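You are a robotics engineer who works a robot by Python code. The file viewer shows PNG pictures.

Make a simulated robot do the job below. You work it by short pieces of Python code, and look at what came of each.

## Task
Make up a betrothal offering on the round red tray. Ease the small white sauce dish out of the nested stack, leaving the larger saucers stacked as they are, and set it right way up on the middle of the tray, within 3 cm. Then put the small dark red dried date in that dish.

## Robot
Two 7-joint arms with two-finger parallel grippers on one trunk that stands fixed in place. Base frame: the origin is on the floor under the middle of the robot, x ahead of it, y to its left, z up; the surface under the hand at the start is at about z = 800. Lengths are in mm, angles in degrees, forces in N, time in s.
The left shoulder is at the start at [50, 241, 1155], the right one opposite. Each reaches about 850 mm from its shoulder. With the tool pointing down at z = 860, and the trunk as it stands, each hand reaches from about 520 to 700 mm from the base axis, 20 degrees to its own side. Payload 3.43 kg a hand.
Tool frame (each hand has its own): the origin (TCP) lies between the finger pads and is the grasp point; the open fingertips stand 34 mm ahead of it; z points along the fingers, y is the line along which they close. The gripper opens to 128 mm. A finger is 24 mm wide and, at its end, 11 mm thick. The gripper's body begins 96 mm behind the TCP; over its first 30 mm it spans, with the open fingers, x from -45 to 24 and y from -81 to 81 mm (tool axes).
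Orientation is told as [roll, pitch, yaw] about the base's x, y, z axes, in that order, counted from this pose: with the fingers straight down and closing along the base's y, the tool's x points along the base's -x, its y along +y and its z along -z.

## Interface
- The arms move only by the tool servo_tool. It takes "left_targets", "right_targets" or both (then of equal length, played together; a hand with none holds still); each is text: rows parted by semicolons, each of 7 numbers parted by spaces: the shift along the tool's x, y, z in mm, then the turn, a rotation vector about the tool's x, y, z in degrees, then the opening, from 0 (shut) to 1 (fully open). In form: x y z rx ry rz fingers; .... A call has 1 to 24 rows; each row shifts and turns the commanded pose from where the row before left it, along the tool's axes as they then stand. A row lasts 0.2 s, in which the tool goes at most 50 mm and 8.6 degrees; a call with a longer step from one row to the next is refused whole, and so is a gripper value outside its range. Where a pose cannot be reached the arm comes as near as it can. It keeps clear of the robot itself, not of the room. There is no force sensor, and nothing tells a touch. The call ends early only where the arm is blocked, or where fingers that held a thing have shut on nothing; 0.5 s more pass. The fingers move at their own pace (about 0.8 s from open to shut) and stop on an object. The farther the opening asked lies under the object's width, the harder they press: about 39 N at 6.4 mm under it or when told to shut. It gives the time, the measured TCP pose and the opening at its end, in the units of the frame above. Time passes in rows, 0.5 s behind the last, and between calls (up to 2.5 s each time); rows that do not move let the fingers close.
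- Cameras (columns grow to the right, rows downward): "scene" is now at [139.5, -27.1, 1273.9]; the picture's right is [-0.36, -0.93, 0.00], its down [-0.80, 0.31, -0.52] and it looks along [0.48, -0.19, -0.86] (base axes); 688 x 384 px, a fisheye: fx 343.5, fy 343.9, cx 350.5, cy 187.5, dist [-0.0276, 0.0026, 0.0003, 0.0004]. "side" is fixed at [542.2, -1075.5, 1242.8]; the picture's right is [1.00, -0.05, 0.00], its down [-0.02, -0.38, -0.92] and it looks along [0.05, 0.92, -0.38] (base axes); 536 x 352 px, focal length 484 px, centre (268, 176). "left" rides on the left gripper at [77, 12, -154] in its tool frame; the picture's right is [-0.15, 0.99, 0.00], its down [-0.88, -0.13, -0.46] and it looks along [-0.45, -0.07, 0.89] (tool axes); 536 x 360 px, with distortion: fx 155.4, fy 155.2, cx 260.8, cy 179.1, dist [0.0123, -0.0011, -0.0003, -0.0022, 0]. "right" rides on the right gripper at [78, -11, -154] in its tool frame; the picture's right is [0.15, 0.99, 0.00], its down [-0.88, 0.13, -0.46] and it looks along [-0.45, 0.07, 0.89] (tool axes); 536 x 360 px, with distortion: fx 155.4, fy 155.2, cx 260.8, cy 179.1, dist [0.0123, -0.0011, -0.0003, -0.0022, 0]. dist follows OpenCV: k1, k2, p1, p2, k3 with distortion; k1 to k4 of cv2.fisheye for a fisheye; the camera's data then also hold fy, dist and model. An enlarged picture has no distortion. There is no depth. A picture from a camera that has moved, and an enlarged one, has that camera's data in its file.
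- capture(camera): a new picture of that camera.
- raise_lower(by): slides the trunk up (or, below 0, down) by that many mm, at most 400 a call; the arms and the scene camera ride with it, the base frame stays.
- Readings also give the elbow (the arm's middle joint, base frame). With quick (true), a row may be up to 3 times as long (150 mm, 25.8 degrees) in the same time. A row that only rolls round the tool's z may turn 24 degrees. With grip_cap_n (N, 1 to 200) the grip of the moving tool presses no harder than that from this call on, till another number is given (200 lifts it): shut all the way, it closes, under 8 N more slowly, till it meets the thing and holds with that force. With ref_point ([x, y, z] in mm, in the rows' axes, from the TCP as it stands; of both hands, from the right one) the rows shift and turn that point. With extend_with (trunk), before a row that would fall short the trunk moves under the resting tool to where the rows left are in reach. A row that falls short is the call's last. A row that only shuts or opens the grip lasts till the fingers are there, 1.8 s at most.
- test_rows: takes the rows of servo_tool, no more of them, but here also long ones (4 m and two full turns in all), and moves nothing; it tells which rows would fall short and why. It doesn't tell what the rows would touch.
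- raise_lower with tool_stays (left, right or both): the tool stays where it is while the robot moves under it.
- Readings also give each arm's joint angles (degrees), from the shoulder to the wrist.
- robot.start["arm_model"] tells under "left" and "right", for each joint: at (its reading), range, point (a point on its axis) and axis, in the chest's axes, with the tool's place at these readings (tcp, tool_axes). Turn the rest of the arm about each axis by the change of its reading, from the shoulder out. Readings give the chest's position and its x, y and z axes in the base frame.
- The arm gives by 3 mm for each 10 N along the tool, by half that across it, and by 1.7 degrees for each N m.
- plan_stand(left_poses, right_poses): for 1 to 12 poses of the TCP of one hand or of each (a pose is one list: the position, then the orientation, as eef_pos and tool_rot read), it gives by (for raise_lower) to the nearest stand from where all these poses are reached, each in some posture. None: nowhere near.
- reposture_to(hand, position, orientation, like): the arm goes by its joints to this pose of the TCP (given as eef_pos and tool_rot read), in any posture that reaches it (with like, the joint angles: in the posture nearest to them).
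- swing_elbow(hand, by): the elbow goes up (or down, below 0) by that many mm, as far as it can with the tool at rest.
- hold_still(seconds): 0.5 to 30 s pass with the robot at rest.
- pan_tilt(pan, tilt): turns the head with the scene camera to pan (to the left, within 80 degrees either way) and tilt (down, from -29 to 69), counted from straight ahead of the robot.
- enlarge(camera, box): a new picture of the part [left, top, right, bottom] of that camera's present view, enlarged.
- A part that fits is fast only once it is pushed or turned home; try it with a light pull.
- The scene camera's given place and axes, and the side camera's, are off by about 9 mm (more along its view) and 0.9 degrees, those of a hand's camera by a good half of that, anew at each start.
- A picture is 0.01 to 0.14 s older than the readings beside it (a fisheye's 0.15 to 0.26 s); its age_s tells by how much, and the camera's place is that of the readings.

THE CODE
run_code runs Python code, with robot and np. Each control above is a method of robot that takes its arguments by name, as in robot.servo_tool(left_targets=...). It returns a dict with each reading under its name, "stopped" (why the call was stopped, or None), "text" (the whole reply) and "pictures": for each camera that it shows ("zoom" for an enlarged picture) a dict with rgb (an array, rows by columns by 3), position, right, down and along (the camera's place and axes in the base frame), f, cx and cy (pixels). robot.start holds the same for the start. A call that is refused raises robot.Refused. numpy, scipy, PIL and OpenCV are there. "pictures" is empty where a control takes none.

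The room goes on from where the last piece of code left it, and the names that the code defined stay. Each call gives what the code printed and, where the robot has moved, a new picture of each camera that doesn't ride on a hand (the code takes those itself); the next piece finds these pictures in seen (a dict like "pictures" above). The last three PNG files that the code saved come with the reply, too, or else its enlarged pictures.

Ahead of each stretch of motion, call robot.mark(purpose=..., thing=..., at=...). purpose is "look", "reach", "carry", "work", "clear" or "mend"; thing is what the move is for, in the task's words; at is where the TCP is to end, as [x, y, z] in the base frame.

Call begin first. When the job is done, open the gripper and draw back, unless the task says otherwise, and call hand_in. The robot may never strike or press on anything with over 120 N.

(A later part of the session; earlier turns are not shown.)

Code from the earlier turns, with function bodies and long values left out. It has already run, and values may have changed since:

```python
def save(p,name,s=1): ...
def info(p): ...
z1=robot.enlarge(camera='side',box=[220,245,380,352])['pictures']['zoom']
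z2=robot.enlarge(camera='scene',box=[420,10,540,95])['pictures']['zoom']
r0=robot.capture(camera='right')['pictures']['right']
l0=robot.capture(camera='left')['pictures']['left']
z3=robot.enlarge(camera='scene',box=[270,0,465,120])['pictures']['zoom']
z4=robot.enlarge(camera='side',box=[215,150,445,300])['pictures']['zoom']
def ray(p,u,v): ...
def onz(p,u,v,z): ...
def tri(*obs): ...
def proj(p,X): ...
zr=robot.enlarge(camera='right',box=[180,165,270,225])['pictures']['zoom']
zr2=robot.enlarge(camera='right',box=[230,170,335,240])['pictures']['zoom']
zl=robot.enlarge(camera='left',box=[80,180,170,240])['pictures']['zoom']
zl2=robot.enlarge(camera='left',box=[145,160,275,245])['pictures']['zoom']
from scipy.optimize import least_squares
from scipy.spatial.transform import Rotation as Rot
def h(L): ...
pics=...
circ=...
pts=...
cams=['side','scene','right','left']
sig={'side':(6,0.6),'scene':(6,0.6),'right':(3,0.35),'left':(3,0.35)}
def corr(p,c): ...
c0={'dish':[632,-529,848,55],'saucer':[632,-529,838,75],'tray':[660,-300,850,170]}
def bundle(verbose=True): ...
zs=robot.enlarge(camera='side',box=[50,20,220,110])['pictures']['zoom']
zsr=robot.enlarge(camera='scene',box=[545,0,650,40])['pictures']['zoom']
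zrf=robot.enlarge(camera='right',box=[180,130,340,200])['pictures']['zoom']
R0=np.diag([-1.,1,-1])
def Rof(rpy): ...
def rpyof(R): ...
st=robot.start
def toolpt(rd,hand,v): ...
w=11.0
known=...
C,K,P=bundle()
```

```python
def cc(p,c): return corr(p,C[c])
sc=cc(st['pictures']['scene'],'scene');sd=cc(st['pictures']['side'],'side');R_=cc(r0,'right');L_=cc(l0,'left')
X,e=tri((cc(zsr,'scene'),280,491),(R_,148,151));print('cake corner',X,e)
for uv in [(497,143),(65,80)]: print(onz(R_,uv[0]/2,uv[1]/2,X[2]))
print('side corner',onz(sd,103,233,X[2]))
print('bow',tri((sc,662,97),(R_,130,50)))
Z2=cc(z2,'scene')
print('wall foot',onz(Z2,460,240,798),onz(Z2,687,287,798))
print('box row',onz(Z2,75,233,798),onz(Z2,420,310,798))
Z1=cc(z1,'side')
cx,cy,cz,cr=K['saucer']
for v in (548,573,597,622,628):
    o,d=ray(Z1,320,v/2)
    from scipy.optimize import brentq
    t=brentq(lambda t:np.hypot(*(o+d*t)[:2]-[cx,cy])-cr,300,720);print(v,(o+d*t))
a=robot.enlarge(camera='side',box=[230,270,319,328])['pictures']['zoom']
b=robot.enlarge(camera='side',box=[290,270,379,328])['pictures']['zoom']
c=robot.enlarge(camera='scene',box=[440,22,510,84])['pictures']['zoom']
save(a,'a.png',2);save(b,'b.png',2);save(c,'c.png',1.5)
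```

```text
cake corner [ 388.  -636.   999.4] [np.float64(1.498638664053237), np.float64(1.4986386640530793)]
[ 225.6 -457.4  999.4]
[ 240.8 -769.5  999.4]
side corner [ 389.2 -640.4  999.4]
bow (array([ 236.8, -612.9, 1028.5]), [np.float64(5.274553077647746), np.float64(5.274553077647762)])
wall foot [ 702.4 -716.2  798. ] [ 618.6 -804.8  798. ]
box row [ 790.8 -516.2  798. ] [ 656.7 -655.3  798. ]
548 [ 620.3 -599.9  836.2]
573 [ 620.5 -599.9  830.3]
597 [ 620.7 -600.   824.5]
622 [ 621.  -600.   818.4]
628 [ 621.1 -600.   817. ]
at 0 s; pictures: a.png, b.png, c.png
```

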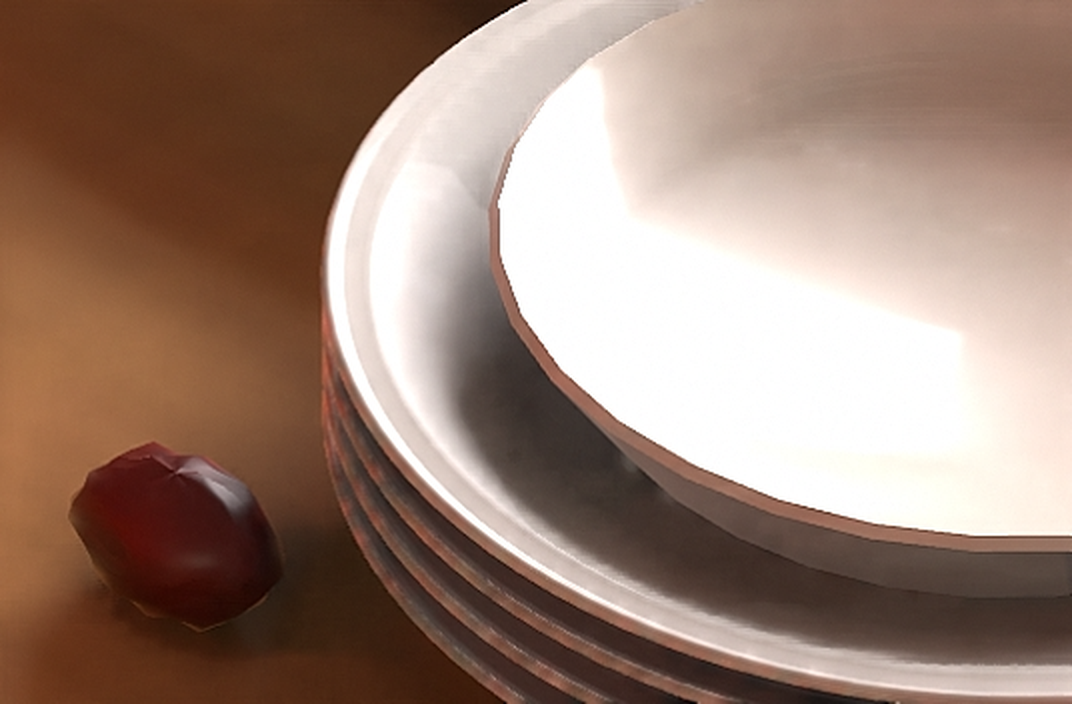

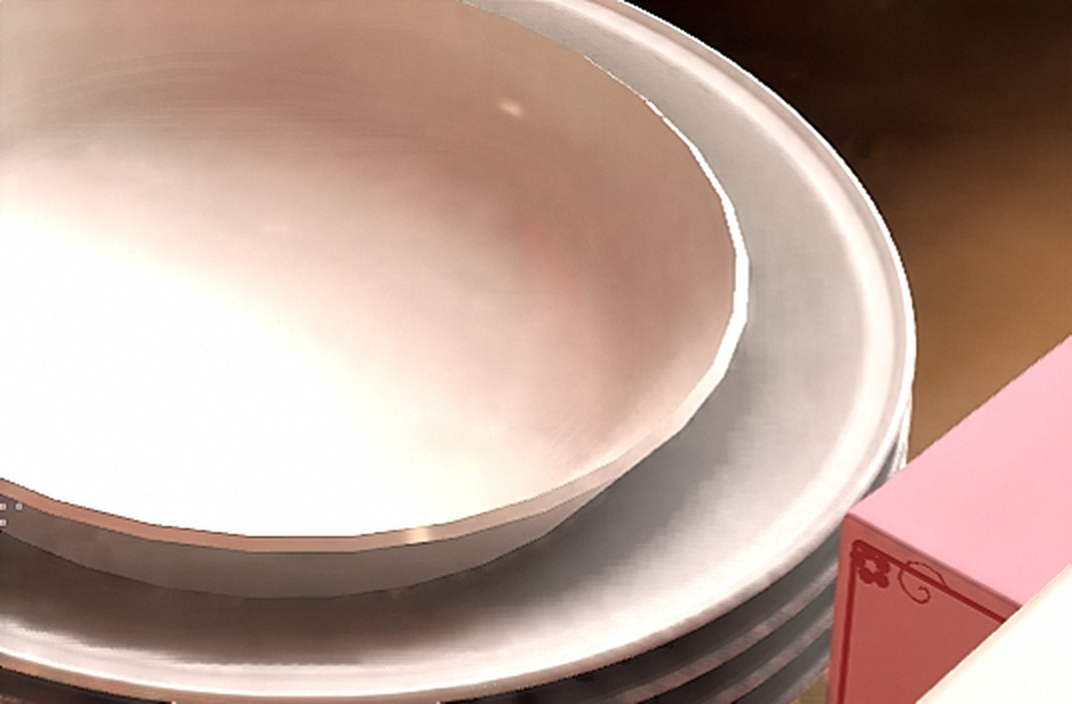

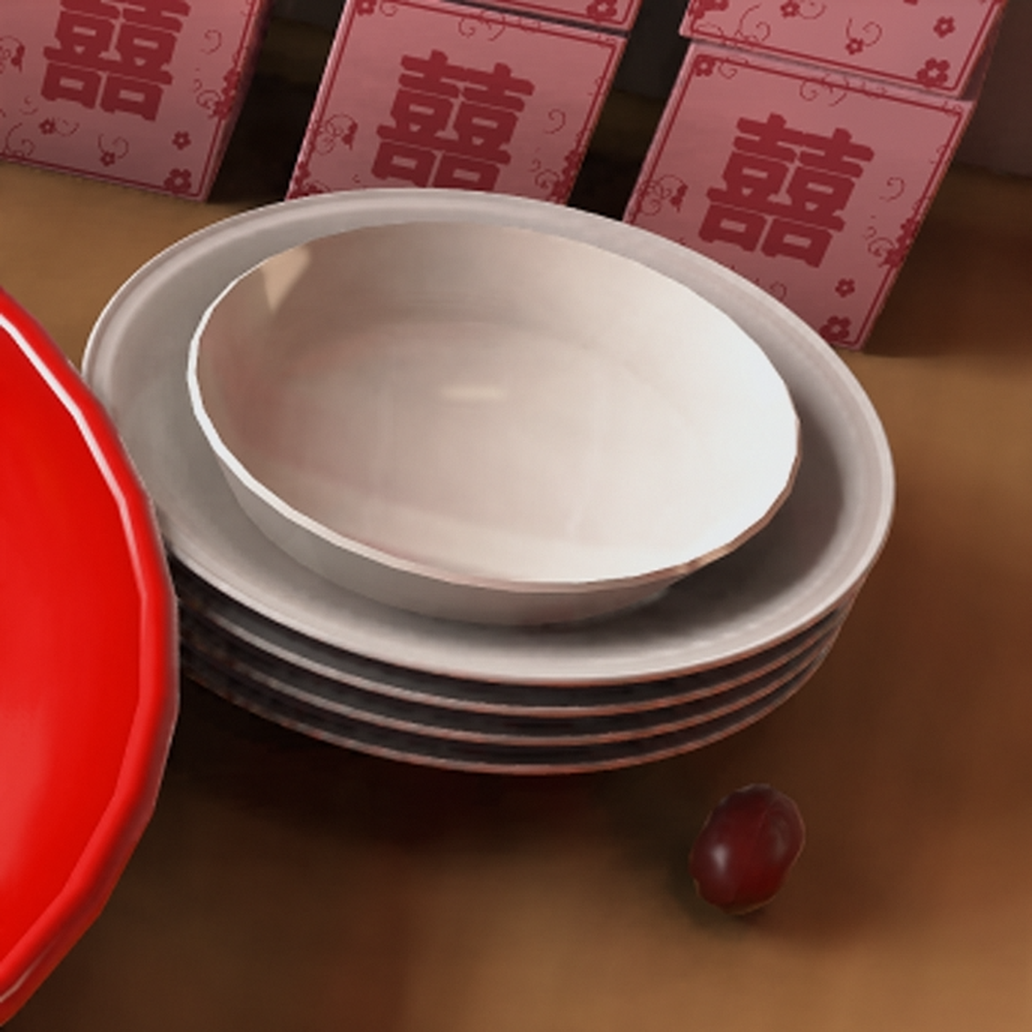

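```python
from scipy.spatial.transform import Slerp
def Rty(tilt,yaw): return Rof([0,-tilt,yaw])
print(Rty(10,-26)[:,2]*100)
cmd={'p':np.array([331.7,-418.4,1152.9]),'R':Rof([0,0,0.1])}
def rows_from(poses,start=None):
    p,R=(cmd['p'],cmd['R']) if start is None else start
    out=[]
    for q,S,g in poses:
        d=R.T@(np.array(q)-p);rv=np.degrees(Rot.from_matrix(R.T@S).as_rotvec())
        out.append(' '.join('%.3f'%v for v in [*d,*rv])+' %.4f'%g);p,R=np.array(q,float),S
    return '; '.join(out)
def tcp_for(pt,R,off): return np.array(pt,float)-R@np.array(off,float)
for tilt in (6,8,9,10,12):
    R=Rty(tilt,-26.3);q=tcp_for([623,-524.5,836],R,[4,0,34])
    R2=Rty(tilt,-4);q2=tcp_for([680,-284,815],R2,[4,0,34])
    r=robot.test_rows(right_targets=rows_from([(q+[0,0,50],R,1),(q,R,1),(q+[0,0,60],R,1),(q2+[0,0,80],R2,1),(q2,R2,1)]))
    print(tilt,q,r['text'])
```

```text
[ 15.6  -7.6 -98.5]
6 [ 623.4 -524.7  870.2] right hand would fall short: row 1, 2, 3, 4, 5 (row 1: joint 1, 2, 7 at its end (1 is at the shoulder); short by 37.0 mm and 2.0 degrees; another posture of the arm reaches the last pose; with extend_with the robot looks for a place from which the rows are in reach)
8 [ 622.3 -524.2  870.2] right hand would fall short: row 1, 2, 3, 4, 5 (row 1: joint 1, 2, 7 at its end (1 is at the shoulder); short by 27.0 mm and 2.0 degrees; another posture of the arm reaches the last pose; with extend_with the robot looks for a place from which the rows are in reach)
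9 [ 621.8 -523.9  870.2] right hand would fall short: row 1, 2, 3, 4, 5 (row 1: joint 1, 2, 7 at its end (1 is at the shoulder); short by 22.0 mm and 2.0 degrees; another posture of the arm reaches the last pose; with extend_with the robot looks for a place from which the rows are in reach)
10 [ 621.2 -523.6  870.2] right hand would fall short: row 1, 2, 3, 4, 5 (row 1: joint 1, 2, 7 at its end (1 is at the shoulder); short by 17.0 mm and 1.0 degrees; another posture of the arm reaches the last pose; with extend_with the robot looks for a place from which the rows are in reach)
12 [ 620.2 -523.1  870.1] right hand would fall short: row 1, 2, 3, 4, 5 (row 1: joint 1, 2 at its end (1 is at the shoulder); short by 7.0 mm and 0.0 degrees; another posture of the arm reaches the last pose; with extend_with the robot looks for a place from which the rows are in reach)
at 0 s; pictures: scene, side
```

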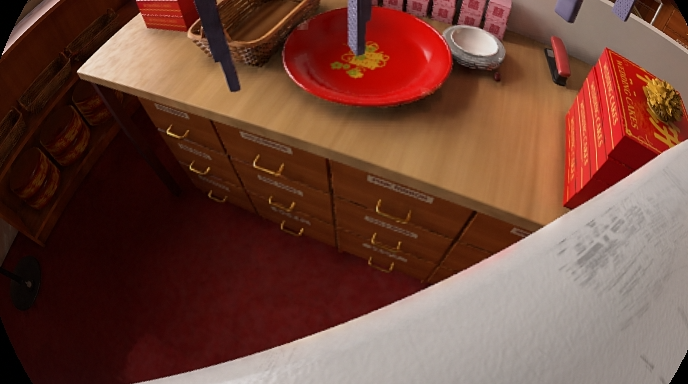

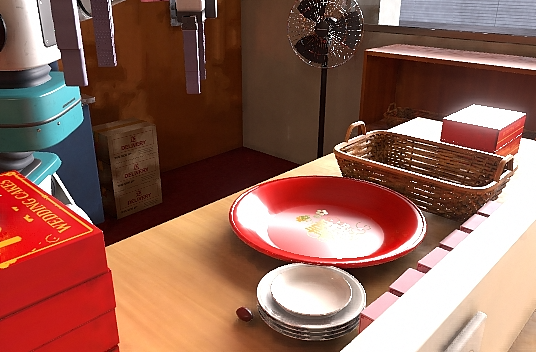

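```python
AM=st['arm_model']['right'];chest=np.array(st['chest position'])
def fk(q,chest=chest):
    R=np.eye(3);t=np.zeros(3);Pn=[]
    for i in range(7):
        p=np.array(AM['point'][i]);a=np.array(AM['axis'][i]);a=a/np.linalg.norm(a)
        Pn.append(R@p+t+chest)
        Ri=Rot.from_rotvec(a*np.radians(q[i]-AM['at'][i])).as_matrix()
        t=R@(p-Ri@p)+t;R=R@Ri
    T=Rot.from_matrix(np.array(AM['tool_axes']).T).as_matrix()
    return R@np.array(AM['tcp'])+t+chest,R@T,Pn
lo,hi=np.array(AM['range']).T
def ik(p,R,q0,wq=0.002):
    def f(q):
        a,B,_=fk(q);return np.r_[a-p,3*np.degrees(Rot.from_matrix(R.T@B).as_rotvec()),wq*(q-q0)]
    s=least_squares(f,np.clip(q0,lo+3,hi-3),bounds=(lo+2,hi-2));return s.x,np.linalg.norm(s.fun[:6])
qs=np.array(AM['at'])
for tilt in (9,10,11,12):
  for q0 in ([100,40,-86,25,-80,85,-90],[90,40,-70,25,-80,85,-170],[80,40,-40,25,-100,85,-170]):
    R=Rty(tilt,-26.3);p=tcp_for([623,-524.5,836],R,[4,0,34])
    q,e=ik(p,R,np.array(q0,float));print(tilt,q,round(e,2),fk(q)[2][3])
for tilt in (9,10,11,12):
    R=Rty(tilt,-26.3);q=tcp_for([623,-524.5,836],R,[4,0,34])
    R2=Rty(tilt,-4);q2=tcp_for([680,-284,815],R2,[4,0,34])
    print(robot.plan_stand(right_poses=[[*map(float,q),*map(float,rpyof(R))],[*map(float,q+[0,0,50]),*map(float,rpyof(R))],[*map(float,q2),*map(float,rpyof(R2))]])['text'])
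```

```text
9 [  85.3   39.1  -93.7   26.3  -87.8   75.1 -166.3] 0.0 [ 302.3 -421.2 1134. ]
9 [  82.9   39.1  -83.7   26.3  -96.2   77.1 -166.3] 0.0 [ 301.6 -421.1 1126.5]
9 [  76.6   37.3  -56.6   26.3 -119.    82.3 -168. ] 0.0 [ 302.4 -415.6 1106.8]
10 [  85.5   41.4  -94.1   31.   -88.5   73.9 -163.7] 0.0 [ 295.  -431.2 1135.2]
10 [  82.4   41.3  -83.6   31.   -96.9   76.3 -163.8] 0.0 [ 294.1 -431.  1125.6]
10 [  74.9   39.2  -56.1   30.9 -119.1   82.3 -165.8] 0.0 [ 295.  -424.4 1101.4]
11 [  85.7   43.3  -94.5   34.8  -89.1   72.7 -161.5] 0.0 [ 288.6 -439.2 1136.1]
11 [  82.    43.2  -83.4   34.8  -97.7   75.4 -161.7] 0.0 [ 287.5 -439.1 1124.9]
11 [  73.5   40.9  -55.6   34.8 -119.2   82.  -164. ] 0.0 [ 288.4 -431.5 1097. ]
12 [  85.8   44.9  -94.9   38.2  -89.8   71.5 -159.6] 0.0 [ 282.9 -446.  1137. ]
12 [  81.6   44.9  -83.3   38.2  -98.4   74.6 -159.8] 0.0 [ 281.6 -445.9 1124.1]
12 [  72.2   42.3  -55.2   38.2 -119.4   81.7 -162.3] 0.0 [ 282.4 -437.7 1093.2]
by: None
by: None
by: None
by: None
at 0 s; pictures: scene, side
```

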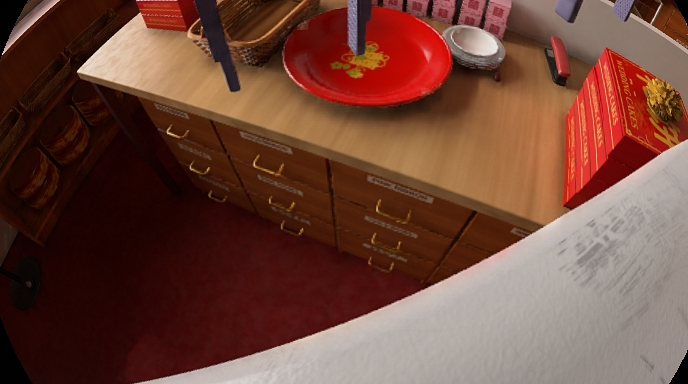

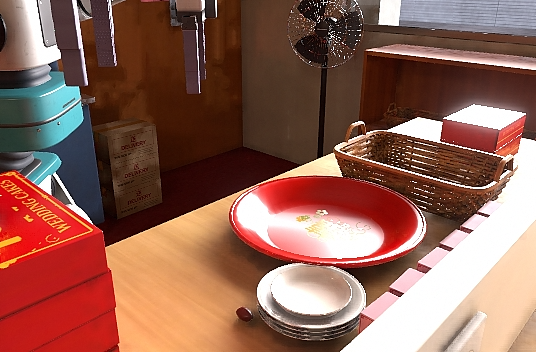

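```python
def pose(p,R): return [*map(float,p),*map(float,rpyof(R))]
for tilt in (9,10,12,14,16):
  out=[]
  for nm,pt,yaw in (('dish',[623,-524.5,836],-35),('pre',[623,-524.5,886],-35),('tray',[680,-284,815],-20),('trayup',[680,-284,890],-20)):
    R=Rty(tilt,yaw);p=tcp_for(pt,R,[4,0,34])
    q,e=ik(p,R,np.array([85,40,-90,30,-90,75,-150.]))
    print(tilt,nm,robot.plan_stand(right_poses=[pose(p,R)])['text'],q,round(e,1))
```

```text
9 dish by: None [  84.8   38.3  -91.3   25.7  -91.2   76.  -157. ] 0.0
9 pre by: None [  90.2   39.6  -91.7   28.2  -92.1   81.1 -156.1] 0.0
9 tray by: None [  83.8   17.7  -93.2   30.3  -93.6   74.8 -146.3] 0.0
9 trayup by: None [  90.9   19.7  -92.5   34.3  -92.8   82.  -145.1] 0.0
10 dish by: None [  84.8   40.6  -91.7   30.5  -92.    75.  -154.4] 0.0
10 pre by: None [  90.2   41.7  -91.9   32.6  -92.8   80.2 -153.7] 0.0
10 tray by: None [  83.9   19.5  -93.6   34.1  -94.5   73.9 -144. ] 0.0
10 trayup by: None [  90.9   21.2  -92.7   37.7  -93.6   81.2 -143.1] 0.0
12 dish by: None [  84.9   44.   -92.3   37.8  -93.6   73.1 -150. ] 0.0
12 pre by: None [  90.3   45.   -92.2   39.5  -94.3   78.5 -149.8] 0.0
12 tray by: None [  84.    22.3  -94.2   40.4  -96.5   72.2 -140. ] 0.0
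12 trayup by: None [  91.    23.8  -93.1   43.5  -95.1   79.6 -139.6] 0.0
14 dish by: -100.0 [  84.9   46.7  -92.7   43.6  -95.5   71.2 -146.4] 0.0
14 pre by: 0.0 [  90.2   47.6  -92.4   45.2  -96.    76.8 -146.4] 0.0
14 tray by: 0.0 [  84.    24.5  -94.7   45.6  -98.6   70.7 -136.4] 0.0
14 trayup by: 0.0 [  91.1   26.   -93.4   48.5  -96.9   78.2 -136.4] 0.0
16 dish by: 0.0 [  84.8   48.9  -93.1   48.5  -97.5   69.5 -143.1] 0.0
16 pre by: 0.0 [  90.1   49.8  -92.5   50.1  -97.8   75.2 -143.4] 0.0
16 tray by: -100.0 [  84.    26.4  -95.1   50.1 -100.9   69.4 -133.1] 0.0
16 trayup by: 0.0 [  91.1   27.9  -93.6   52.9  -98.9   76.9 -133.5] 0.0
at 0 s; pictures: scene, side
```

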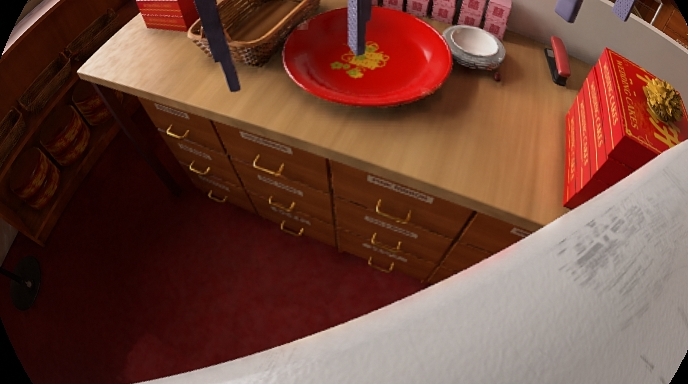

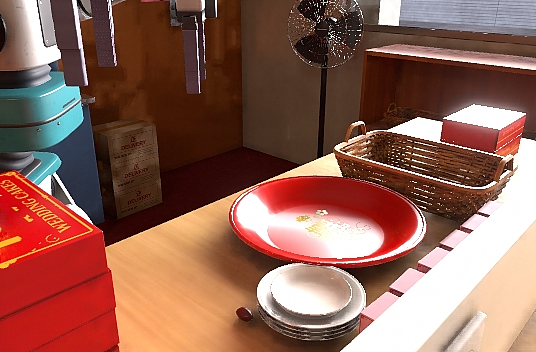

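```python
Rg=Rty(10,-32);OFF=[5,0,34]
pg=tcp_for([622.5,-524.3,837],Rg,OFF)
ppre=pg+[0,0,70]
for q0 in ([90,42,-92,32,-92,80,-155],[80,42,-55,32,-119,85,-155],[105,42,-130,32,-60,75,-155]):
    qp,e=ik(ppre,Rg,np.array(q0,float));print(qp,e)
    for s in np.linspace(0,1,11):
        p,R,Pn=fk(qs+(qp-qs)*s);print('  %.1f'%s,p,rpyof(R),'elbow',Pn[3],'wrist',Pn[5])
o,d=ray(cc(zsr,'scene'),340,268)
n=np.array([0.7265,-0.687,0]);t=(np.array([702.4,-716.2,0])-o)@n/(d@n);print('wall top',o+t*d)
```

```text
[  92.6   41.7  -92.1   32.2  -92.5   82.2 -157.3] 9.112347055864531e-06
  0.0 [ 331.7 -417.9 1152.8] [ 0.  -0.   0.1] elbow [  63.9 -518.2 1295.7] wrist [ 331.7 -418.  1388.8]
  0.1 [ 347.9 -466.9 1133.4] [  8.6  -3.3 -10.8] elbow [  50.5 -534.9 1256.9] wrist [ 328.2 -499.3 1366.4]
  0.2 [ 364.6 -507.3 1099.1] [ 16.5  -3.4 -20.1] elbow [  49.4 -546.  1216. ] wrist [ 329.  -565.8 1324.9]
  0.3 [ 385.1 -533.7 1053.4] [ 22.6  -1.3 -27.1] elbow [  60.6 -551.  1177. ] wrist [ 339.5 -612.2 1271.3]
  0.4 [ 410.9 -544.1 1003. ] [ 26.2   1.9 -31.6] elbow [  83.1 -549.9 1143.4] wrist [ 362.2 -636.4 1214.6]
  0.5 [ 441.5 -540.4  954.7] [ 27.2   4.8 -34. ] elbow [ 114.7 -542.8 1118.3] wrist [ 395.7 -639.6 1163.9]
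  0.6 [ 475.3 -527.9  915. ] [ 25.6   6.5 -34.9] elbow [ 152.4 -530.  1104.2] wrist [ 436.7 -625.5 1126.4]
  0.7 [ 510.6 -513.9  889. ] [ 21.8   6.3 -34.8] elbow [ 192.7 -511.9 1102.1] wrist [ 480.3 -599.6 1106.8]
  0.8 [ 547.  -505.9  881.2] [ 16.    3.6 -34.2] elbow [ 232.  -489.2 1112.5] wrist [ 522.3 -567.6 1107.7]
  0.9 [ 584.5 -508.8  896.7] [  8.6  -1.8 -33.3] elbow [ 266.9 -462.6 1134.3] wrist [ 559.  -534.2 1130. ]
  1.0 [ 621.7 -523.8  941.4] [  0. -10. -32.] elbow [ 294.5 -432.7 1166. ] wrist [ 586.9 -502.1 1173.8]
[  82.5   39.7  -57.4   32.2 -120.4   90.  -159.6] 2.4019051248176582e-05
  0.0 [ 331.7 -417.9 1152.8] [ 0.  -0.   0.1] elbow [  63.9 -518.2 1295.7] wrist [ 331.7 -418.  1388.8]
  0.1 [ 352.4 -472.8 1144.1] [  6.3  -5.8 -10.3] elbow [  51.9 -535.  1256.8] wrist [ 324.4 -494.1 1377.4]
  0.2 [ 370.5 -522.4 1120.3] [ 12.6  -8.5 -19.8] elbow [  51.3 -545.9 1216.1] wrist [ 321.1 -559.5 1348.1]
  0.3 [ 390.1 -560.5 1083.7] [ 17.9  -8.4 -27.8] elbow [  62.  -550.9 1176.8] wrist [ 327.2 -609.2 1305.8]
  0.4 [ 414.3 -583.4 1039.2] [ 21.2  -6.8 -33.5] elbow [  83.2 -549.8 1142. ] wrist [ 345.5 -640.4 1257.6]
  0.5 [ 443.9 -590.4  993.6] [ 22.5  -4.5 -36.9] elbow [ 113.2 -542.6 1114.4] wrist [ 376.  -652.2 1211. ]
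  0.6 [ 478.  -583.9  953.5] [ 21.6  -2.7 -38.3] elbow [ 149.6 -529.4 1096.4] wrist [ 416.2 -645.7 1172.8]
  0.7 [ 514.6 -568.6  924.5] [ 18.7  -1.9 -38.1] elbow [ 189.5 -510.7 1089.3] wrist [ 462.  -623.5 1147.9]
  0.8 [ 551.8 -550.2  910.7] [ 14.   -2.8 -36.8] elbow [ 229.7 -486.9 1093.6] wrist [ 508.7 -589.4 1139.4]
  0.9 [ 587.9 -534.1  915.4] [  7.8  -5.4 -34.7] elbow [ 267.1 -458.4 1108.9] wrist [ 551.6 -547.7 1148.2]
  1.0 [ 621.7 -523.8  941.4] [  0. -10. -32.] elbow [ 298.7 -426.1 1134. ] wrist [ 586.9 -502.1 1173.8]
[ 103.2   38.6 -130.    32.2  -61.1   73.4 -159.4] 1.8912413817138354e-05
  0.0 [ 331.7 -417.9 1152.8] [ 0.  -0.   0.1] elbow [  63.9 -518.2 1295.7] wrist [ 331.7 -418.  1388.8]
  0.1 [ 343.1 -459.3 1120.5] [ 11.8  -0.4 -10.9] elbow [  49.4 -535.9 1254.1] wrist [ 332.4 -506.4 1351.5]
  0.2 [ 358.5 -487.2 1073.9] [ 22.1   2.3 -19.4] elbow [  49.2 -547.  1210.4] wrist [ 337.3 -573.8 1292.4]
  0.3 [ 379.7 -497.6 1018.5] [ 29.7   6.9 -25. ] elbow [  63.2 -551.3 1169.5] wrist [ 352.6 -613.9 1222. ]
  0.4 [ 406.1 -491.1  961.4] [ 34.1  11.9 -28. ] elbow [  89.6 -548.7 1135.8] wrist [ 379.6 -626.6 1152.8]
  0.5 [ 435.5 -473.2  909.6] [ 34.9  15.9 -29.4] elbow [ 125.3 -539.6 1113.1] wrist [ 415.4 -617.  1095.7]
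  0.6 [ 466.  -453.7  868.6] [ 32.3  17.8 -30.1] elbow [ 166.3 -524.6 1103.8] wrist [ 455.5 -593.6 1058.5]
  0.7 [ 498.  -443.6  843.4] [ 26.6  16.7 -30.9] elbow [ 208.2 -504.5 1108.9] wrist [ 495.7 -565.5 1045.5]
  0.8 [ 534.2 -451.3  840.5] [ 18.7  11.8 -31.8] elbow [ 246.6 -480.2 1128. ] wrist [ 533.2 -539.8 1059.2]
  0.9 [ 576.4 -479.8  869.3] [  9.6   2.9 -32.3] elbow [ 277.6 -452.6 1159.5] wrist [ 565.1 -519.3 1101.7]
  1.0 [ 621.7 -523.8  941.4] [  0. -10. -32.] elbow [ 298.2 -422.6 1200.6] wrist [ 586.9 -502.1 1173.8]
wall top [ 555.5 -871.5 1008.4]
at 0 s; pictures: none, as the robot has not moved
```

```python
def bez(ctrl,s):
    c=[np.array(x,float) for x in ctrl]
    while len(c)>1: c=[a*(1-s)+b*s for a,b in zip(c[:-1],c[1:])]
    return c[0]
def curve(ctrl,Ra,Rb,ga,gb,n,rs=(0,1),gs=(0,1),ease=True):
    ss=np.linspace(0,1,400);pp=np.array([bez(ctrl,s) for s in ss]);L=np.r_[0,np.cumsum(np.linalg.norm(np.diff(pp,axis=0),axis=1))]
    sl=Slerp([0,1],Rot.from_matrix([Ra,Rb]));out=[]
    for i in range(1,n+1):
        t=i/n;u=(0.75*(1-np.cos(np.pi*t))/2+0.25*t) if ease else t
        u=min(u,1.0)
        s=np.interp(u*L[-1],L,ss)
        ur=np.clip((u-rs[0])/(rs[1]-rs[0]),0,1);ug=np.clip((u-gs[0])/(gs[1]-gs[0]),0,1)
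        out.append((bez(ctrl,s),sl(ur).as_matrix(),ga+(gb-ga)*ug))
    return out
ppre=pg+[0,0,30]
Rt=Rty(10,-12);pt_=tcp_for([680,-284,815],Rt,OFF)
for c1,c2 in (([400,-440,1080],[600,-515,980]),([350,-420,1000],[560,-500,980]),([340,-418,930],[520,-480,980]),([335,-400,880],[480,-450,960]),([335,-440,860],[450,-480,940])):
    ps=curve([cmd['p'],c1,c2,ppre],cmd['R'],Rg,1,1,14,rs=(0,0.8))
    r=robot.test_rows(right_targets=rows_from(ps+[(pg,Rg,1),(pg+[0,0,60],Rg,1),(pt_+[0,0,80],Rt,1),(pt_,Rt,1)]))
    print(c1,c2,r['text'])
```

```text
[400, -440, 1080] [600, -515, 980] right hand would fall short: row 13, 14, 15, 16, 17, 18 (row 13: joint 1, 2 at its end (1 is at the shoulder); short by 19.0 mm and 0.0 degrees; another posture of the arm reaches the last pose; with extend_with the robot looks for a place from which the rows are in reach)
[350, -420, 1000] [560, -500, 980] right hand would fall short: row 13, 14, 15, 16, 17, 18 (row 13: joint 1, 2 at its end (1 is at the shoulder); short by 13.0 mm and 0.0 degrees; another posture of the arm reaches the last pose; with extend_with the robot looks for a place from which the rows are in reach)
[340, -418, 930] [520, -480, 980] right hand would fall short: row 13, 14, 15, 16, 17, 18 (row 13: joint 1, 2 at its end (1 is at the shoulder); short by 11.0 mm and 0.0 degrees; another posture of the arm reaches the last pose; with extend_with the robot looks for a place from which the rows are in reach)
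[335, -400, 880] [480, -450, 960] right hand would fall short: row 13, 14, 15, 16, 17, 18 (row 13: joint 1, 2 at its end (1 is at the shoulder); short by 10.0 mm and 0.0 degrees; another posture of the arm reaches the last pose; with extend_with the robot looks for a place from which the rows are in reach)
[335, -440, 860] [450, -480, 940] right hand would fall short: row 13, 14, 15, 16, 17, 18 (row 13: joint 1, 2 at its end (1 is at the shoulder); short by 10.0 mm and 0.0 degrees; another posture of the arm reaches the last pose; with extend_with the robot looks for a place from which the rows are in reach)
at 0 s; pictures: scene, side
```

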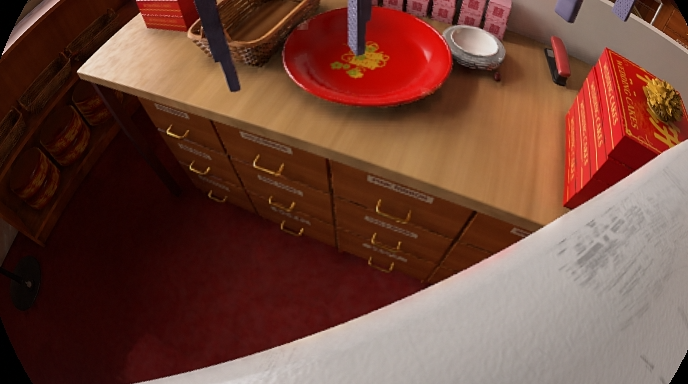

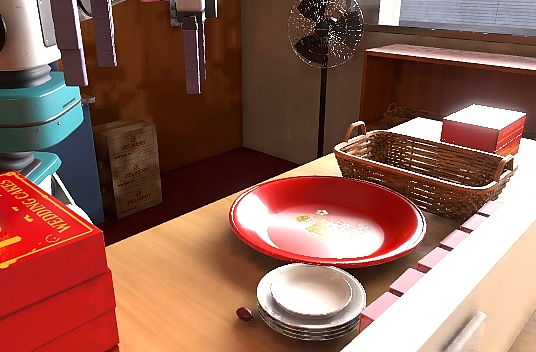

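```python
A_=np.array([388.,-636]);e1=np.array([225.6-388,-457.4+636]);l1=np.linalg.norm(e1);e1/=l1;e2=np.array([-e1[1],e1[0]]);l2=200
def dbox(X):
    a=(X[:2]-A_)@e1;b=(X[:2]-A_)@e2
    d1=np.linalg.norm([max(0,-a,a-l1),max(0,-b,b-l2),max(0,X[2]-1000)])
    return min(d1,np.linalg.norm(X-[237,-613,1010])-55)
handpts=[[x,y,z] for x in(-12,12) for y in(-75,75) for z in (34,-30)]+[[x,y,z] for x in(-50,30) for y in(-85,0,85) for z in(-96,-140)]+[[105,y,z] for y in(-45,25) for z in(-140,-190)]
def clear(q):
    p,R,Pn=fk(q);H=[p+R@np.array(v) for v in handpts]
    return min(min(dbox(X) for X in H),min(dbox(Pn[3]+(Pn[5]-Pn[3])*s)-60 for s in np.linspace(0,1,6))),min(X[2] for X in H)
for tgt in ([500,-460,1070],[540,-475,1040],[570,-495,1020],[595,-510,1000]):
  for j3 in (-80,-55,-30):
    tgt=np.array(tgt,float);qp,e=ik(tgt,Rg,np.array([85,55,j3,55,-110,95,-150.]))
    Q=[qs+(qp-qs)*s for s in np.linspace(0,1,21)];PP=np.array([fk(q)[0] for q in Q]);u=tgt-PP[0];u/=np.linalg.norm(u)
    cl=np.array([clear(q) for q in Q])
    print(tgt,qp,round(e,1),'dev %.0f'%np.max(np.linalg.norm(np.cross(PP-PP[0],u),axis=1)),'len/straight %.2f'%(np.linalg.norm(np.diff(PP,axis=0),axis=1).sum()/np.linalg.norm(tgt-PP[0])),cl.min(0),'roll %.0f'%max(abs(rpyof(fk(q)[1])[0]) for q in Q))
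```

```text
[ 500. -460. 1070.] [  95.7   64.   -70.6   83.3  -98.6  108.2 -131.3] 0.0 dev 97 len/straight 1.59 [ 13.6 990.5] roll 13
[ 500. -460. 1070.] [  86.3   61.8  -56.8   83.3 -104.3  113.  -132.3] 0.0 dev 100 len/straight 1.60 [ 14.  996.5] roll 11
[ 500. -460. 1070.] [  86.3   61.8  -56.8   83.3 -104.3  113.  -132.3] 0.0 dev 100 len/straight 1.60 [ 14.  996.5] roll 11
[ 540. -475. 1040.] [  93.2   59.   -72.3   72.5 -101.9  102.7 -137.1] 0.0 dev 103 len/straight 1.47 [  5.8 959.5] roll 15
[ 540. -475. 1040.] [  84.4   56.8  -57.7   72.5 -109.4  107.8 -138.6] 0.0 dev 108 len/straight 1.48 [  5.3 966.5] roll 13
[ 540. -475. 1040.] [  77.2   53.5  -44.4   72.5 -117.5  112.9 -140.9] 0.0 dev 114 len/straight 1.50 [  6.6 971.7] roll 11
[ 570. -495. 1020.] [  92.3   54.2  -73.5   60.8 -104.1   98.6 -143.8] 0.0 dev 109 len/straight 1.42 [  3.2 933.4] roll 18
[ 570. -495. 1020.] [  85.    52.3  -59.3   60.8 -112.7  103.3 -145.4] 0.0 dev 115 len/straight 1.43 [  0.  941.8] roll 16
[ 570. -495. 1020.] [  78.9   49.4  -46.3   60.8 -121.5  107.7 -147.7] 0.0 dev 121 len/straight 1.45 [  0.  948.1] roll 14
[ 595. -510. 1000.] [  91.6   49.   -74.5   48.8 -105.5   94.6 -150. ] 0.0 dev 114 len/straight 1.40 [  4.4 905.1] roll 21
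[ 595. -510. 1000.] [  85.8   47.4  -60.7   48.8 -115.    98.6 -151.5] 0.0 dev 121 len/straight 1.41 [  0.4 915.1] roll 19
[ 595. -510. 1000.] [  81.    45.   -48.    48.8 -124.6  102.3 -153.7] 0.0 dev 129 len/straight 1.43 [  0.  922.6] roll 17
at 0 s; pictures: none, as the robot has not moved
```

```python
from scipy.optimize import minimize
import time
pabove=pg+[0,0,70]
def evalq(qp,n=11):
    Q=[qs+(qp-qs)*s for s in np.linspace(0,1,n)];F=[fk(q) for q in Q];PP=np.array([f[0] for f in F])
    ln=np.linalg.norm(np.diff(PP,axis=0),axis=1).sum()+np.linalg.norm(pabove-PP[-1])
    Rs=[f[1] for f in F]+[Rg];ro=sum(np.degrees(Rot.from_matrix(a.T@b).magnitude()) for a,b in zip(Rs[:-1],Rs[1:]))
    cl=min(clear(q)[0] for q in Q[3:-2])
    return ln,ro,cl
t0=time.time();sol={}
for need in (45,60):
    def cost(qp):
        ln,ro,cl=evalq(qp);return ln+1.5*ro+0.5*max(0,need-cl)**2
    s=minimize(cost,[70,65,-45,85,-90,108,-135],bounds=[(45,130),(20,70),(-120,30),(30,130),(-150,0),(50,109),(-166,-90)],method='L-BFGS-B',options={'maxiter':40})
    sol[need]=s.x;print(need,s.x,evalq(s.x,21),np.linalg.norm(pabove-cmd['p']),time.time()-t0)
    for u in np.linspace(0,1,6):
        p,R,Pn=fk(qs+(s.x-qs)*u);print('  %.1f'%u,p,rpyof(R),'elbow',Pn[3],'wrist',Pn[5])
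```

```text
45 [  45.    70.    -9.1   98.  -102.2  109.  -148.3] (np.float64(418.63231931458574), np.float64(46.32554404546201), np.float64(44.533178524183924)) 374.085203838117 2.0218358039855957
  0.0 [ 331.7 -417.9 1152.8] [ 0.  -0.   0.1] elbow [  63.9 -518.2 1295.7] wrist [ 331.7 -418.  1388.8]
  0.2 [ 340.5 -460.3 1136.1] [ 2.2 -5.2 -6.9] elbow [  52.1 -537.3 1249.8] wrist [ 318.1 -466.6 1371. ]
  0.4 [ 355.3 -488.6 1112.1] [  4.9  -9.  -12.6] elbow [  54.8 -548.4 1202. ] wrist [ 315.2 -500.3 1344.4]
  0.6 [ 379.1 -501.1 1086.3] [  7.4 -11.6 -16.7] elbow [  71.8 -551.1 1157.1] wrist [ 325.1 -516.8 1315.5]
  0.8 [ 412.4 -497.5 1064.8] [  9.3 -14.  -19.1] elbow [ 101.5 -545.4 1119.4] wrist [ 346.7 -514.9 1290.8]
  1.0 [ 453.4 -478.6 1053.4] [ 10.1 -16.7 -19.9] elbow [ 141.1 -531.5 1092.6] wrist [ 376.5 -494.6 1276. ]
60 [  45.    70.    -5.7   99.5 -100.   109.  -149.3] (np.float64(417.3421035965688), np.float64(51.83931584317263), np.float64(45.77983256374223)) 374.085203838117 3.7929203510284424
  0.0 [ 331.7 -417.9 1152.8] [ 0.  -0.   0.1] elbow [  63.9 -518.2 1295.7] wrist [ 331.7 -418.  1388.8]
  0.2 [ 340.4 -456.7 1139. ] [ 2.4 -5.7 -6.1] elbow [  52.  -537.2 1250. ] wrist [ 316.2 -464.2 1373.6]
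  0.4 [ 355.3 -482.3 1118.9] [  5.5 -10.  -11.2] elbow [  54.5 -548.3 1202.4] wrist [ 311.2 -496.4 1350.3]
  0.6 [ 379.2 -493.1 1097.6] [  8.4 -13.3 -14.9] elbow [  71.4 -551.1 1157.7] wrist [ 318.4 -512.6 1324.8]
  0.8 [ 412.2 -488.5 1081. ] [ 10.9 -16.3 -17.2] elbow [ 101.  -545.6 1120.2] wrist [ 337.  -511.9 1303.5]
  1.0 [ 452.3 -469.3 1074.3] [ 12.5 -19.5 -18. ] elbow [ 140.4 -531.9 1093.5] wrist [ 363.4 -494.  1291.6]
at 0 s; pictures: none, as the robot has not moved
```

```python
for tgt,rpy,q0 in (([470,-460,1065],[5,-15,-22],[60,70,-28,95,-98,109,-143]),([470,-455,1060],[8,-16,-22],[58,70,-25,95,-98,109,-143]),([460,-450,1060],[5,-14,-20],[55,70,-22,95,-98,109,-143]),([480,-455,1065],[8,-18,-22],[62,68,-28,95,-98,109,-143])):
    tgt=np.array(tgt,float);qp,e=ik(tgt,Rof(rpy),np.array(q0,float))
    print(tgt,rpy,qp,round(e,2),np.array(evalq(qp,31)),clear(qp),fk(qp)[2][3])
```

```text
[ 470. -460. 1065.] [5, -15, -22] [  64.3   67.8  -30.1   96.1 -104.1  111.7 -141.2] 0.0 [452.2  44.3  35. ] (np.float64(38.17428010380692), np.float64(1022.8637033595645)) [ 171.5 -524.4 1116.4]
[ 470. -455. 1060.] [8, -16, -22] [  59.5   69.1  -26.    97.7 -102.2  108.6 -141.1] 0.0 [442.6  46.2  39.6] (np.float64(37.0870915051396), np.float64(1014.2938849508307)) [ 161.7 -527.6 1110.9]
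[ 460. -450. 1060.] [5, -14, -20] [  60.9   67.7  -26.7   98.6 -103.   113.  -141.1] 0.0 [450.6  43.3  35.4] (np.float64(34.87642915068142), np.float64(1017.8898825013404)) [ 169.  -524.5 1110.1]
[ 480. -455. 1065.] [8, -18, -22] [  61.9   69.   -28.6   97.3 -103.1  106.7 -141.3] 0.0 [446.4  48.7  41.7] (np.float64(38.694418265153615), np.float64(1019.3434549812098)) [ 164.3 -527.2 1114.7]
at 0 s; pictures: none, as the robot has not moved
```

```python
def L3(p): return [round(float(v),1) for v in p]
robot.mark(purpose='reach',thing='small white sauce dish',at=L3(pg))
rd=robot.reposture_to(hand='right',position=[480,-455,1065],orientation=[8,-18,-22],like=[float(v) for v in qp])
print(rd['text'])
cmd={'p':np.array([480,-455,1065.]),'R':Rof([8,-18,-22])}
ppre=pg+[0,0,28]
ps=curve([cmd['p'],[560,-492,1035],ppre+[0,0,85],ppre],cmd['R'],Rg,1,1,9,rs=(0,0.8))
print(robot.test_rows(right_targets=rows_from(ps+[(pg,Rg,1),(pg+[0,0,60],Rg,1),(pt_+[0,0,80],Rt,1),(pt_,Rt,1)]))['text'])
```

```text
t: 2.6
left_eef_pos: [432.4, -83.6, 1066.4]
left_tool_rot: [0.0, -0.1, 0.1]
left_finger_gap: 128.0
left_joint angles: [108.5, -4.0, -86.4, 70.0, -73.3, 98.2, -104.1]
left_elbow: [343.1, 201.1, 1250.7]
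right_eef_pos: [480.9, -454.6, 1065.3]
right_tool_rot: [7.9, -17.9, -22.0]
right_finger_gap: 128.0
right_joint angles: [62.6, 68.8, -29.2, 97.0, -103.1, 106.9, -141.3]
right_elbow: [166.8, -524.5, 1113.6]
trunk travel left (down, up): [-326.0, 75.0]
chest position: [0.0, -0.1, 1155.8]
chest axes: [[1.0, 0.0, 0.0], [0.0, 1.0, 0.0], [0.0, 0.0, 1.0]]
head pan, tilt: [-21.3, 58.9]
every row is in reach
at 3 s; pictures: scene, side
```

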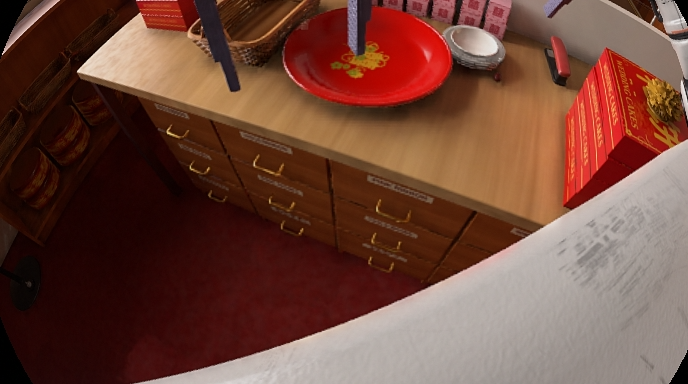

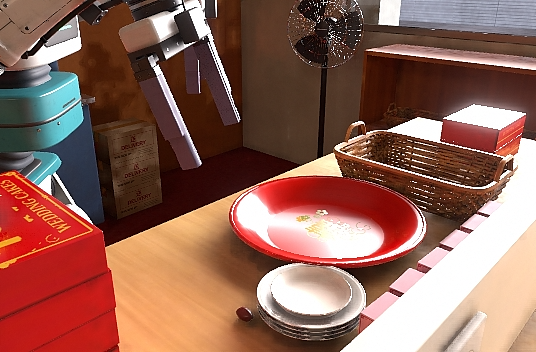

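```python
rd1=rd
r1=robot.capture(camera='right')['pictures']['right']
def zoomat(cam,full,X,w,hh=None):
    u,v=proj(cc(full,cam),X)[0];H,W=np.shape(full['rgb'])[:2]
    hh=hh or (w*H/W if cam!='scene' else w)
    l=np.clip(u-w/2,0,W-w);t=np.clip(v-hh/2,0,H-hh)
    return robot.enlarge(camera=cam,box=[int(l),int(t),int(l+w),int(t+hh)])['pictures']['zoom']
y1=zoomat('right',r1,[595,-525,830],90)
y1d=zoomat('right',r1,P['date'],40)
save(r1,'r1.png',2);save(y1,'y1.png',2);save(y1d,'y1d.png',1)
```

```text
at 3 s; pictures: r1.png, y1.png, y1d.png
```

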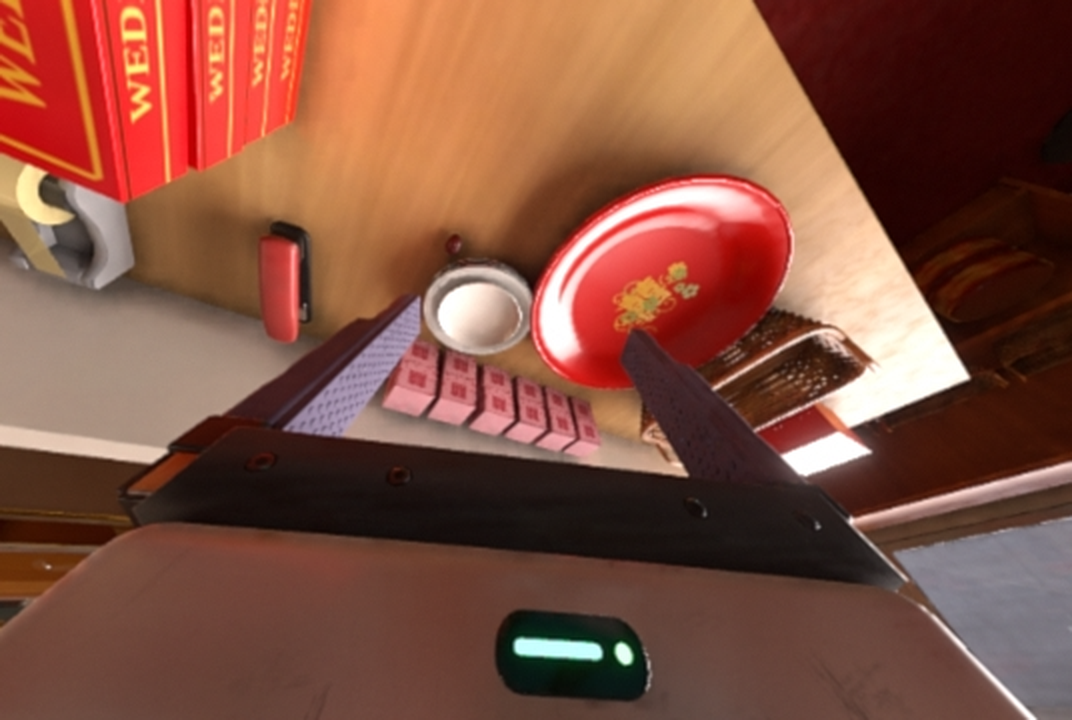

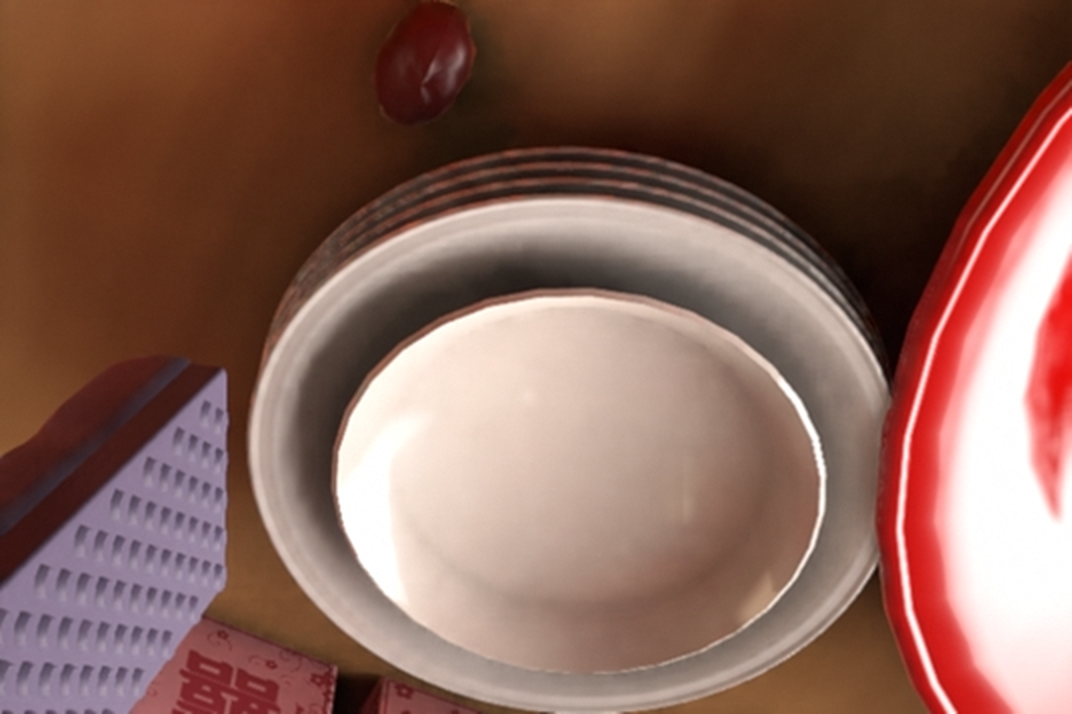

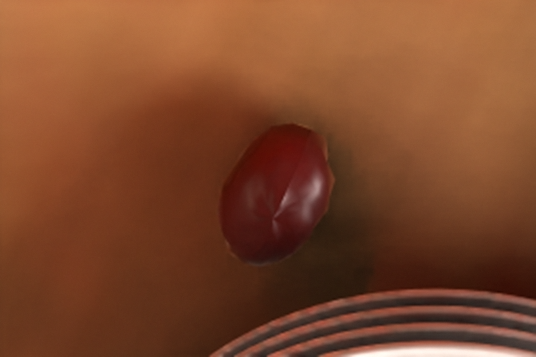

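```python
pics['y1']=(y1,'right');pics['y1d']=(y1d,'right')
circ['dish']['y1']=h([(332,480),(355,395),(430,325),(510,294),(580,289),(690,310),(770,365),(815,425),(826,480),(805,560),(740,630),(650,668),(570,674),(470,652),(400,605),(350,540)])
circ['saucer']['y1']=h([(248,440),(275,340),(350,260),(450,212),(560,195),(700,215),(800,272),(870,355),(870,570),(800,645),(700,697),(590,711),(450,692),(350,640),(275,550)])
pts['date']['y1d']=(277,194)
print(proj(cc(y1d,'right'),P['date']))
C,K,P=bundle()
```

```text
[[271.8 186.2]]
side [ 1.63 -0.77 -9.88 -0.21 -0.64 -0.5 ]
scene [ 1.7   2.3   7.36 -0.62  0.12  0.49]
right [-3.99  0.25  8.29 -0.39  0.15 -0.8 ]
left [-0.64  1.12  3.07  0.43 -0.4   0.14]
dish [ 625.24 -525.78  840.6    56.34]
saucer [ 625.41 -526.39  835.66   75.33]
tray [ 681.69 -284.12  833.95  180.71]
f1 [ 685.19 -214.51  799.85]
f2 [ 674.15 -231.7   799.6 ]
f3 [ 650.55 -235.46  799.57]
f4 [ 713.7  -305.32  800.17]
date [ 532.31 -533.73  806.09]
boxtop [ 662.29 -653.84  901.17]
boxbot [ 660.5  -658.42  797.01]
{'side': 0.9, 'scene': 0.8, 'right': 1.6, 'left': 0.8, 'dishz1': 0.4, 'dishz2': 0.7, 'dishzr': 0.8, 'dishzl': 0.5, 'dishy1': 0.6, 'saucerz1': 0.7, 'saucerz2': 0.6, 'saucerzr': 0.7, 'saucerzl': 0.8, 'saucery1': 0.8, 'trayz3': 0.4, 'trayz4': 0.4, 'trayzr2': 0.4, 'trayzl2': 0.2, 'f1z3': 0.1, 'f1z4': 0.4, 'f1zr2': 0.2, 'f1zl2': 0.1, 'f2z3': 0.1, 'f2z4': 0.2, 'f2zr2': 0.3, 'f2zl2': 0.2, 'f3z3': 0.3, 'f3z4': 0.2, 'f3zr2': 0.1, 'f3zl2': 0.3, 'f4z3': 0.4, 'f4zr2': 0.3, 'f4zl2': 0.5, 'datez1': 0.5, 'datez2': 0.4, 'datezr': 0.1, 'datezl': 0.1, 'datey1d': 0.6, 'boxtopz1': 0.1, 'boxtopz2': 0.1, 'boxbotz2': 0.4, 'boxbotzr': 0.1, 'boxbotzl': 0.4, 'known0zrf': 0.9, 'known1zrf': 0.6, 'known2zrf': 0.9, 'known3zrf': 0.7, 'known4zsr': 0.3, 'known5zsr': 0.5, 'known6zs': 0.4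, 'known7zs': 0.5, 'known8zl2': 0.5, 'known9zl2': 0.5, 'known10z3': 0.6, 'known11z3': 0.3}
at 3 s; pictures: none, as the robot has not moved
```

```python
def go(ps,**kw):
    global rd
    rd=robot.servo_tool(right_targets=rows_from(ps),**kw)
    cmd['p'],cmd['R']=np.array(ps[-1][0],float),ps[-1][1]
    print('stopped',rd['stopped'],'t',rd['t'],'cmd',cmd['p'],rpyof(cmd['R']))
    print({k:rd[k] for k in rd if k.startswith('right') or k.startswith('chest p')})
    return rd
pg=tcp_for([624,-525.2,837],Rg,OFF);ppre=pg+[0,0,20]
ps=curve([cmd['p'],[560,-492,1035],ppre+[0,0,85],ppre],cmd['R'],Rg,1,1,9,rs=(0,0.8))
robot.mark(purpose='reach',thing='small white sauce dish',at=L3(pg))
rd2=go(ps)
r2=robot.capture(camera='right')['pictures']['right']
s2=robot.capture(camera='side')['pictures']['side'];c2=robot.capture(camera='scene')['pictures']['scene']
y2=zoomat('right',r2,[618,-522,845],180)
ys2=zoomat('side',s2,[624,-525,855],140)
yc2=zoomat('scene',c2,[624,-525,850],72,60)
save(y2,'y2.png',2);save(ys2,'ys2.png',2);save(yc2,'yc2.png',2)
```

```text
stopped None t 4.9 cmd [ 623.2 -524.7  891.4] [  0. -10. -32.]
{'right_eef_pos': [625.0, -525.1, 891.6], 'right_tool_rot': [0.1, -10.0, -31.8], 'right_finger_gap': 128.0, 'right_joint angles': [76.8, 37.5, -51.0, 29.2, -125.1, 85.6, -161.5], 'right_elbow': [301.4, -417.1, 1108.0], "right joints allow a turn about the tool's z of": [340.0, -10.0], 'chest position': [0.0, -0.1, 1156.0]}
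at 5 s; pictures: scene, side, y2.png, ys2.png, yc2.png
```

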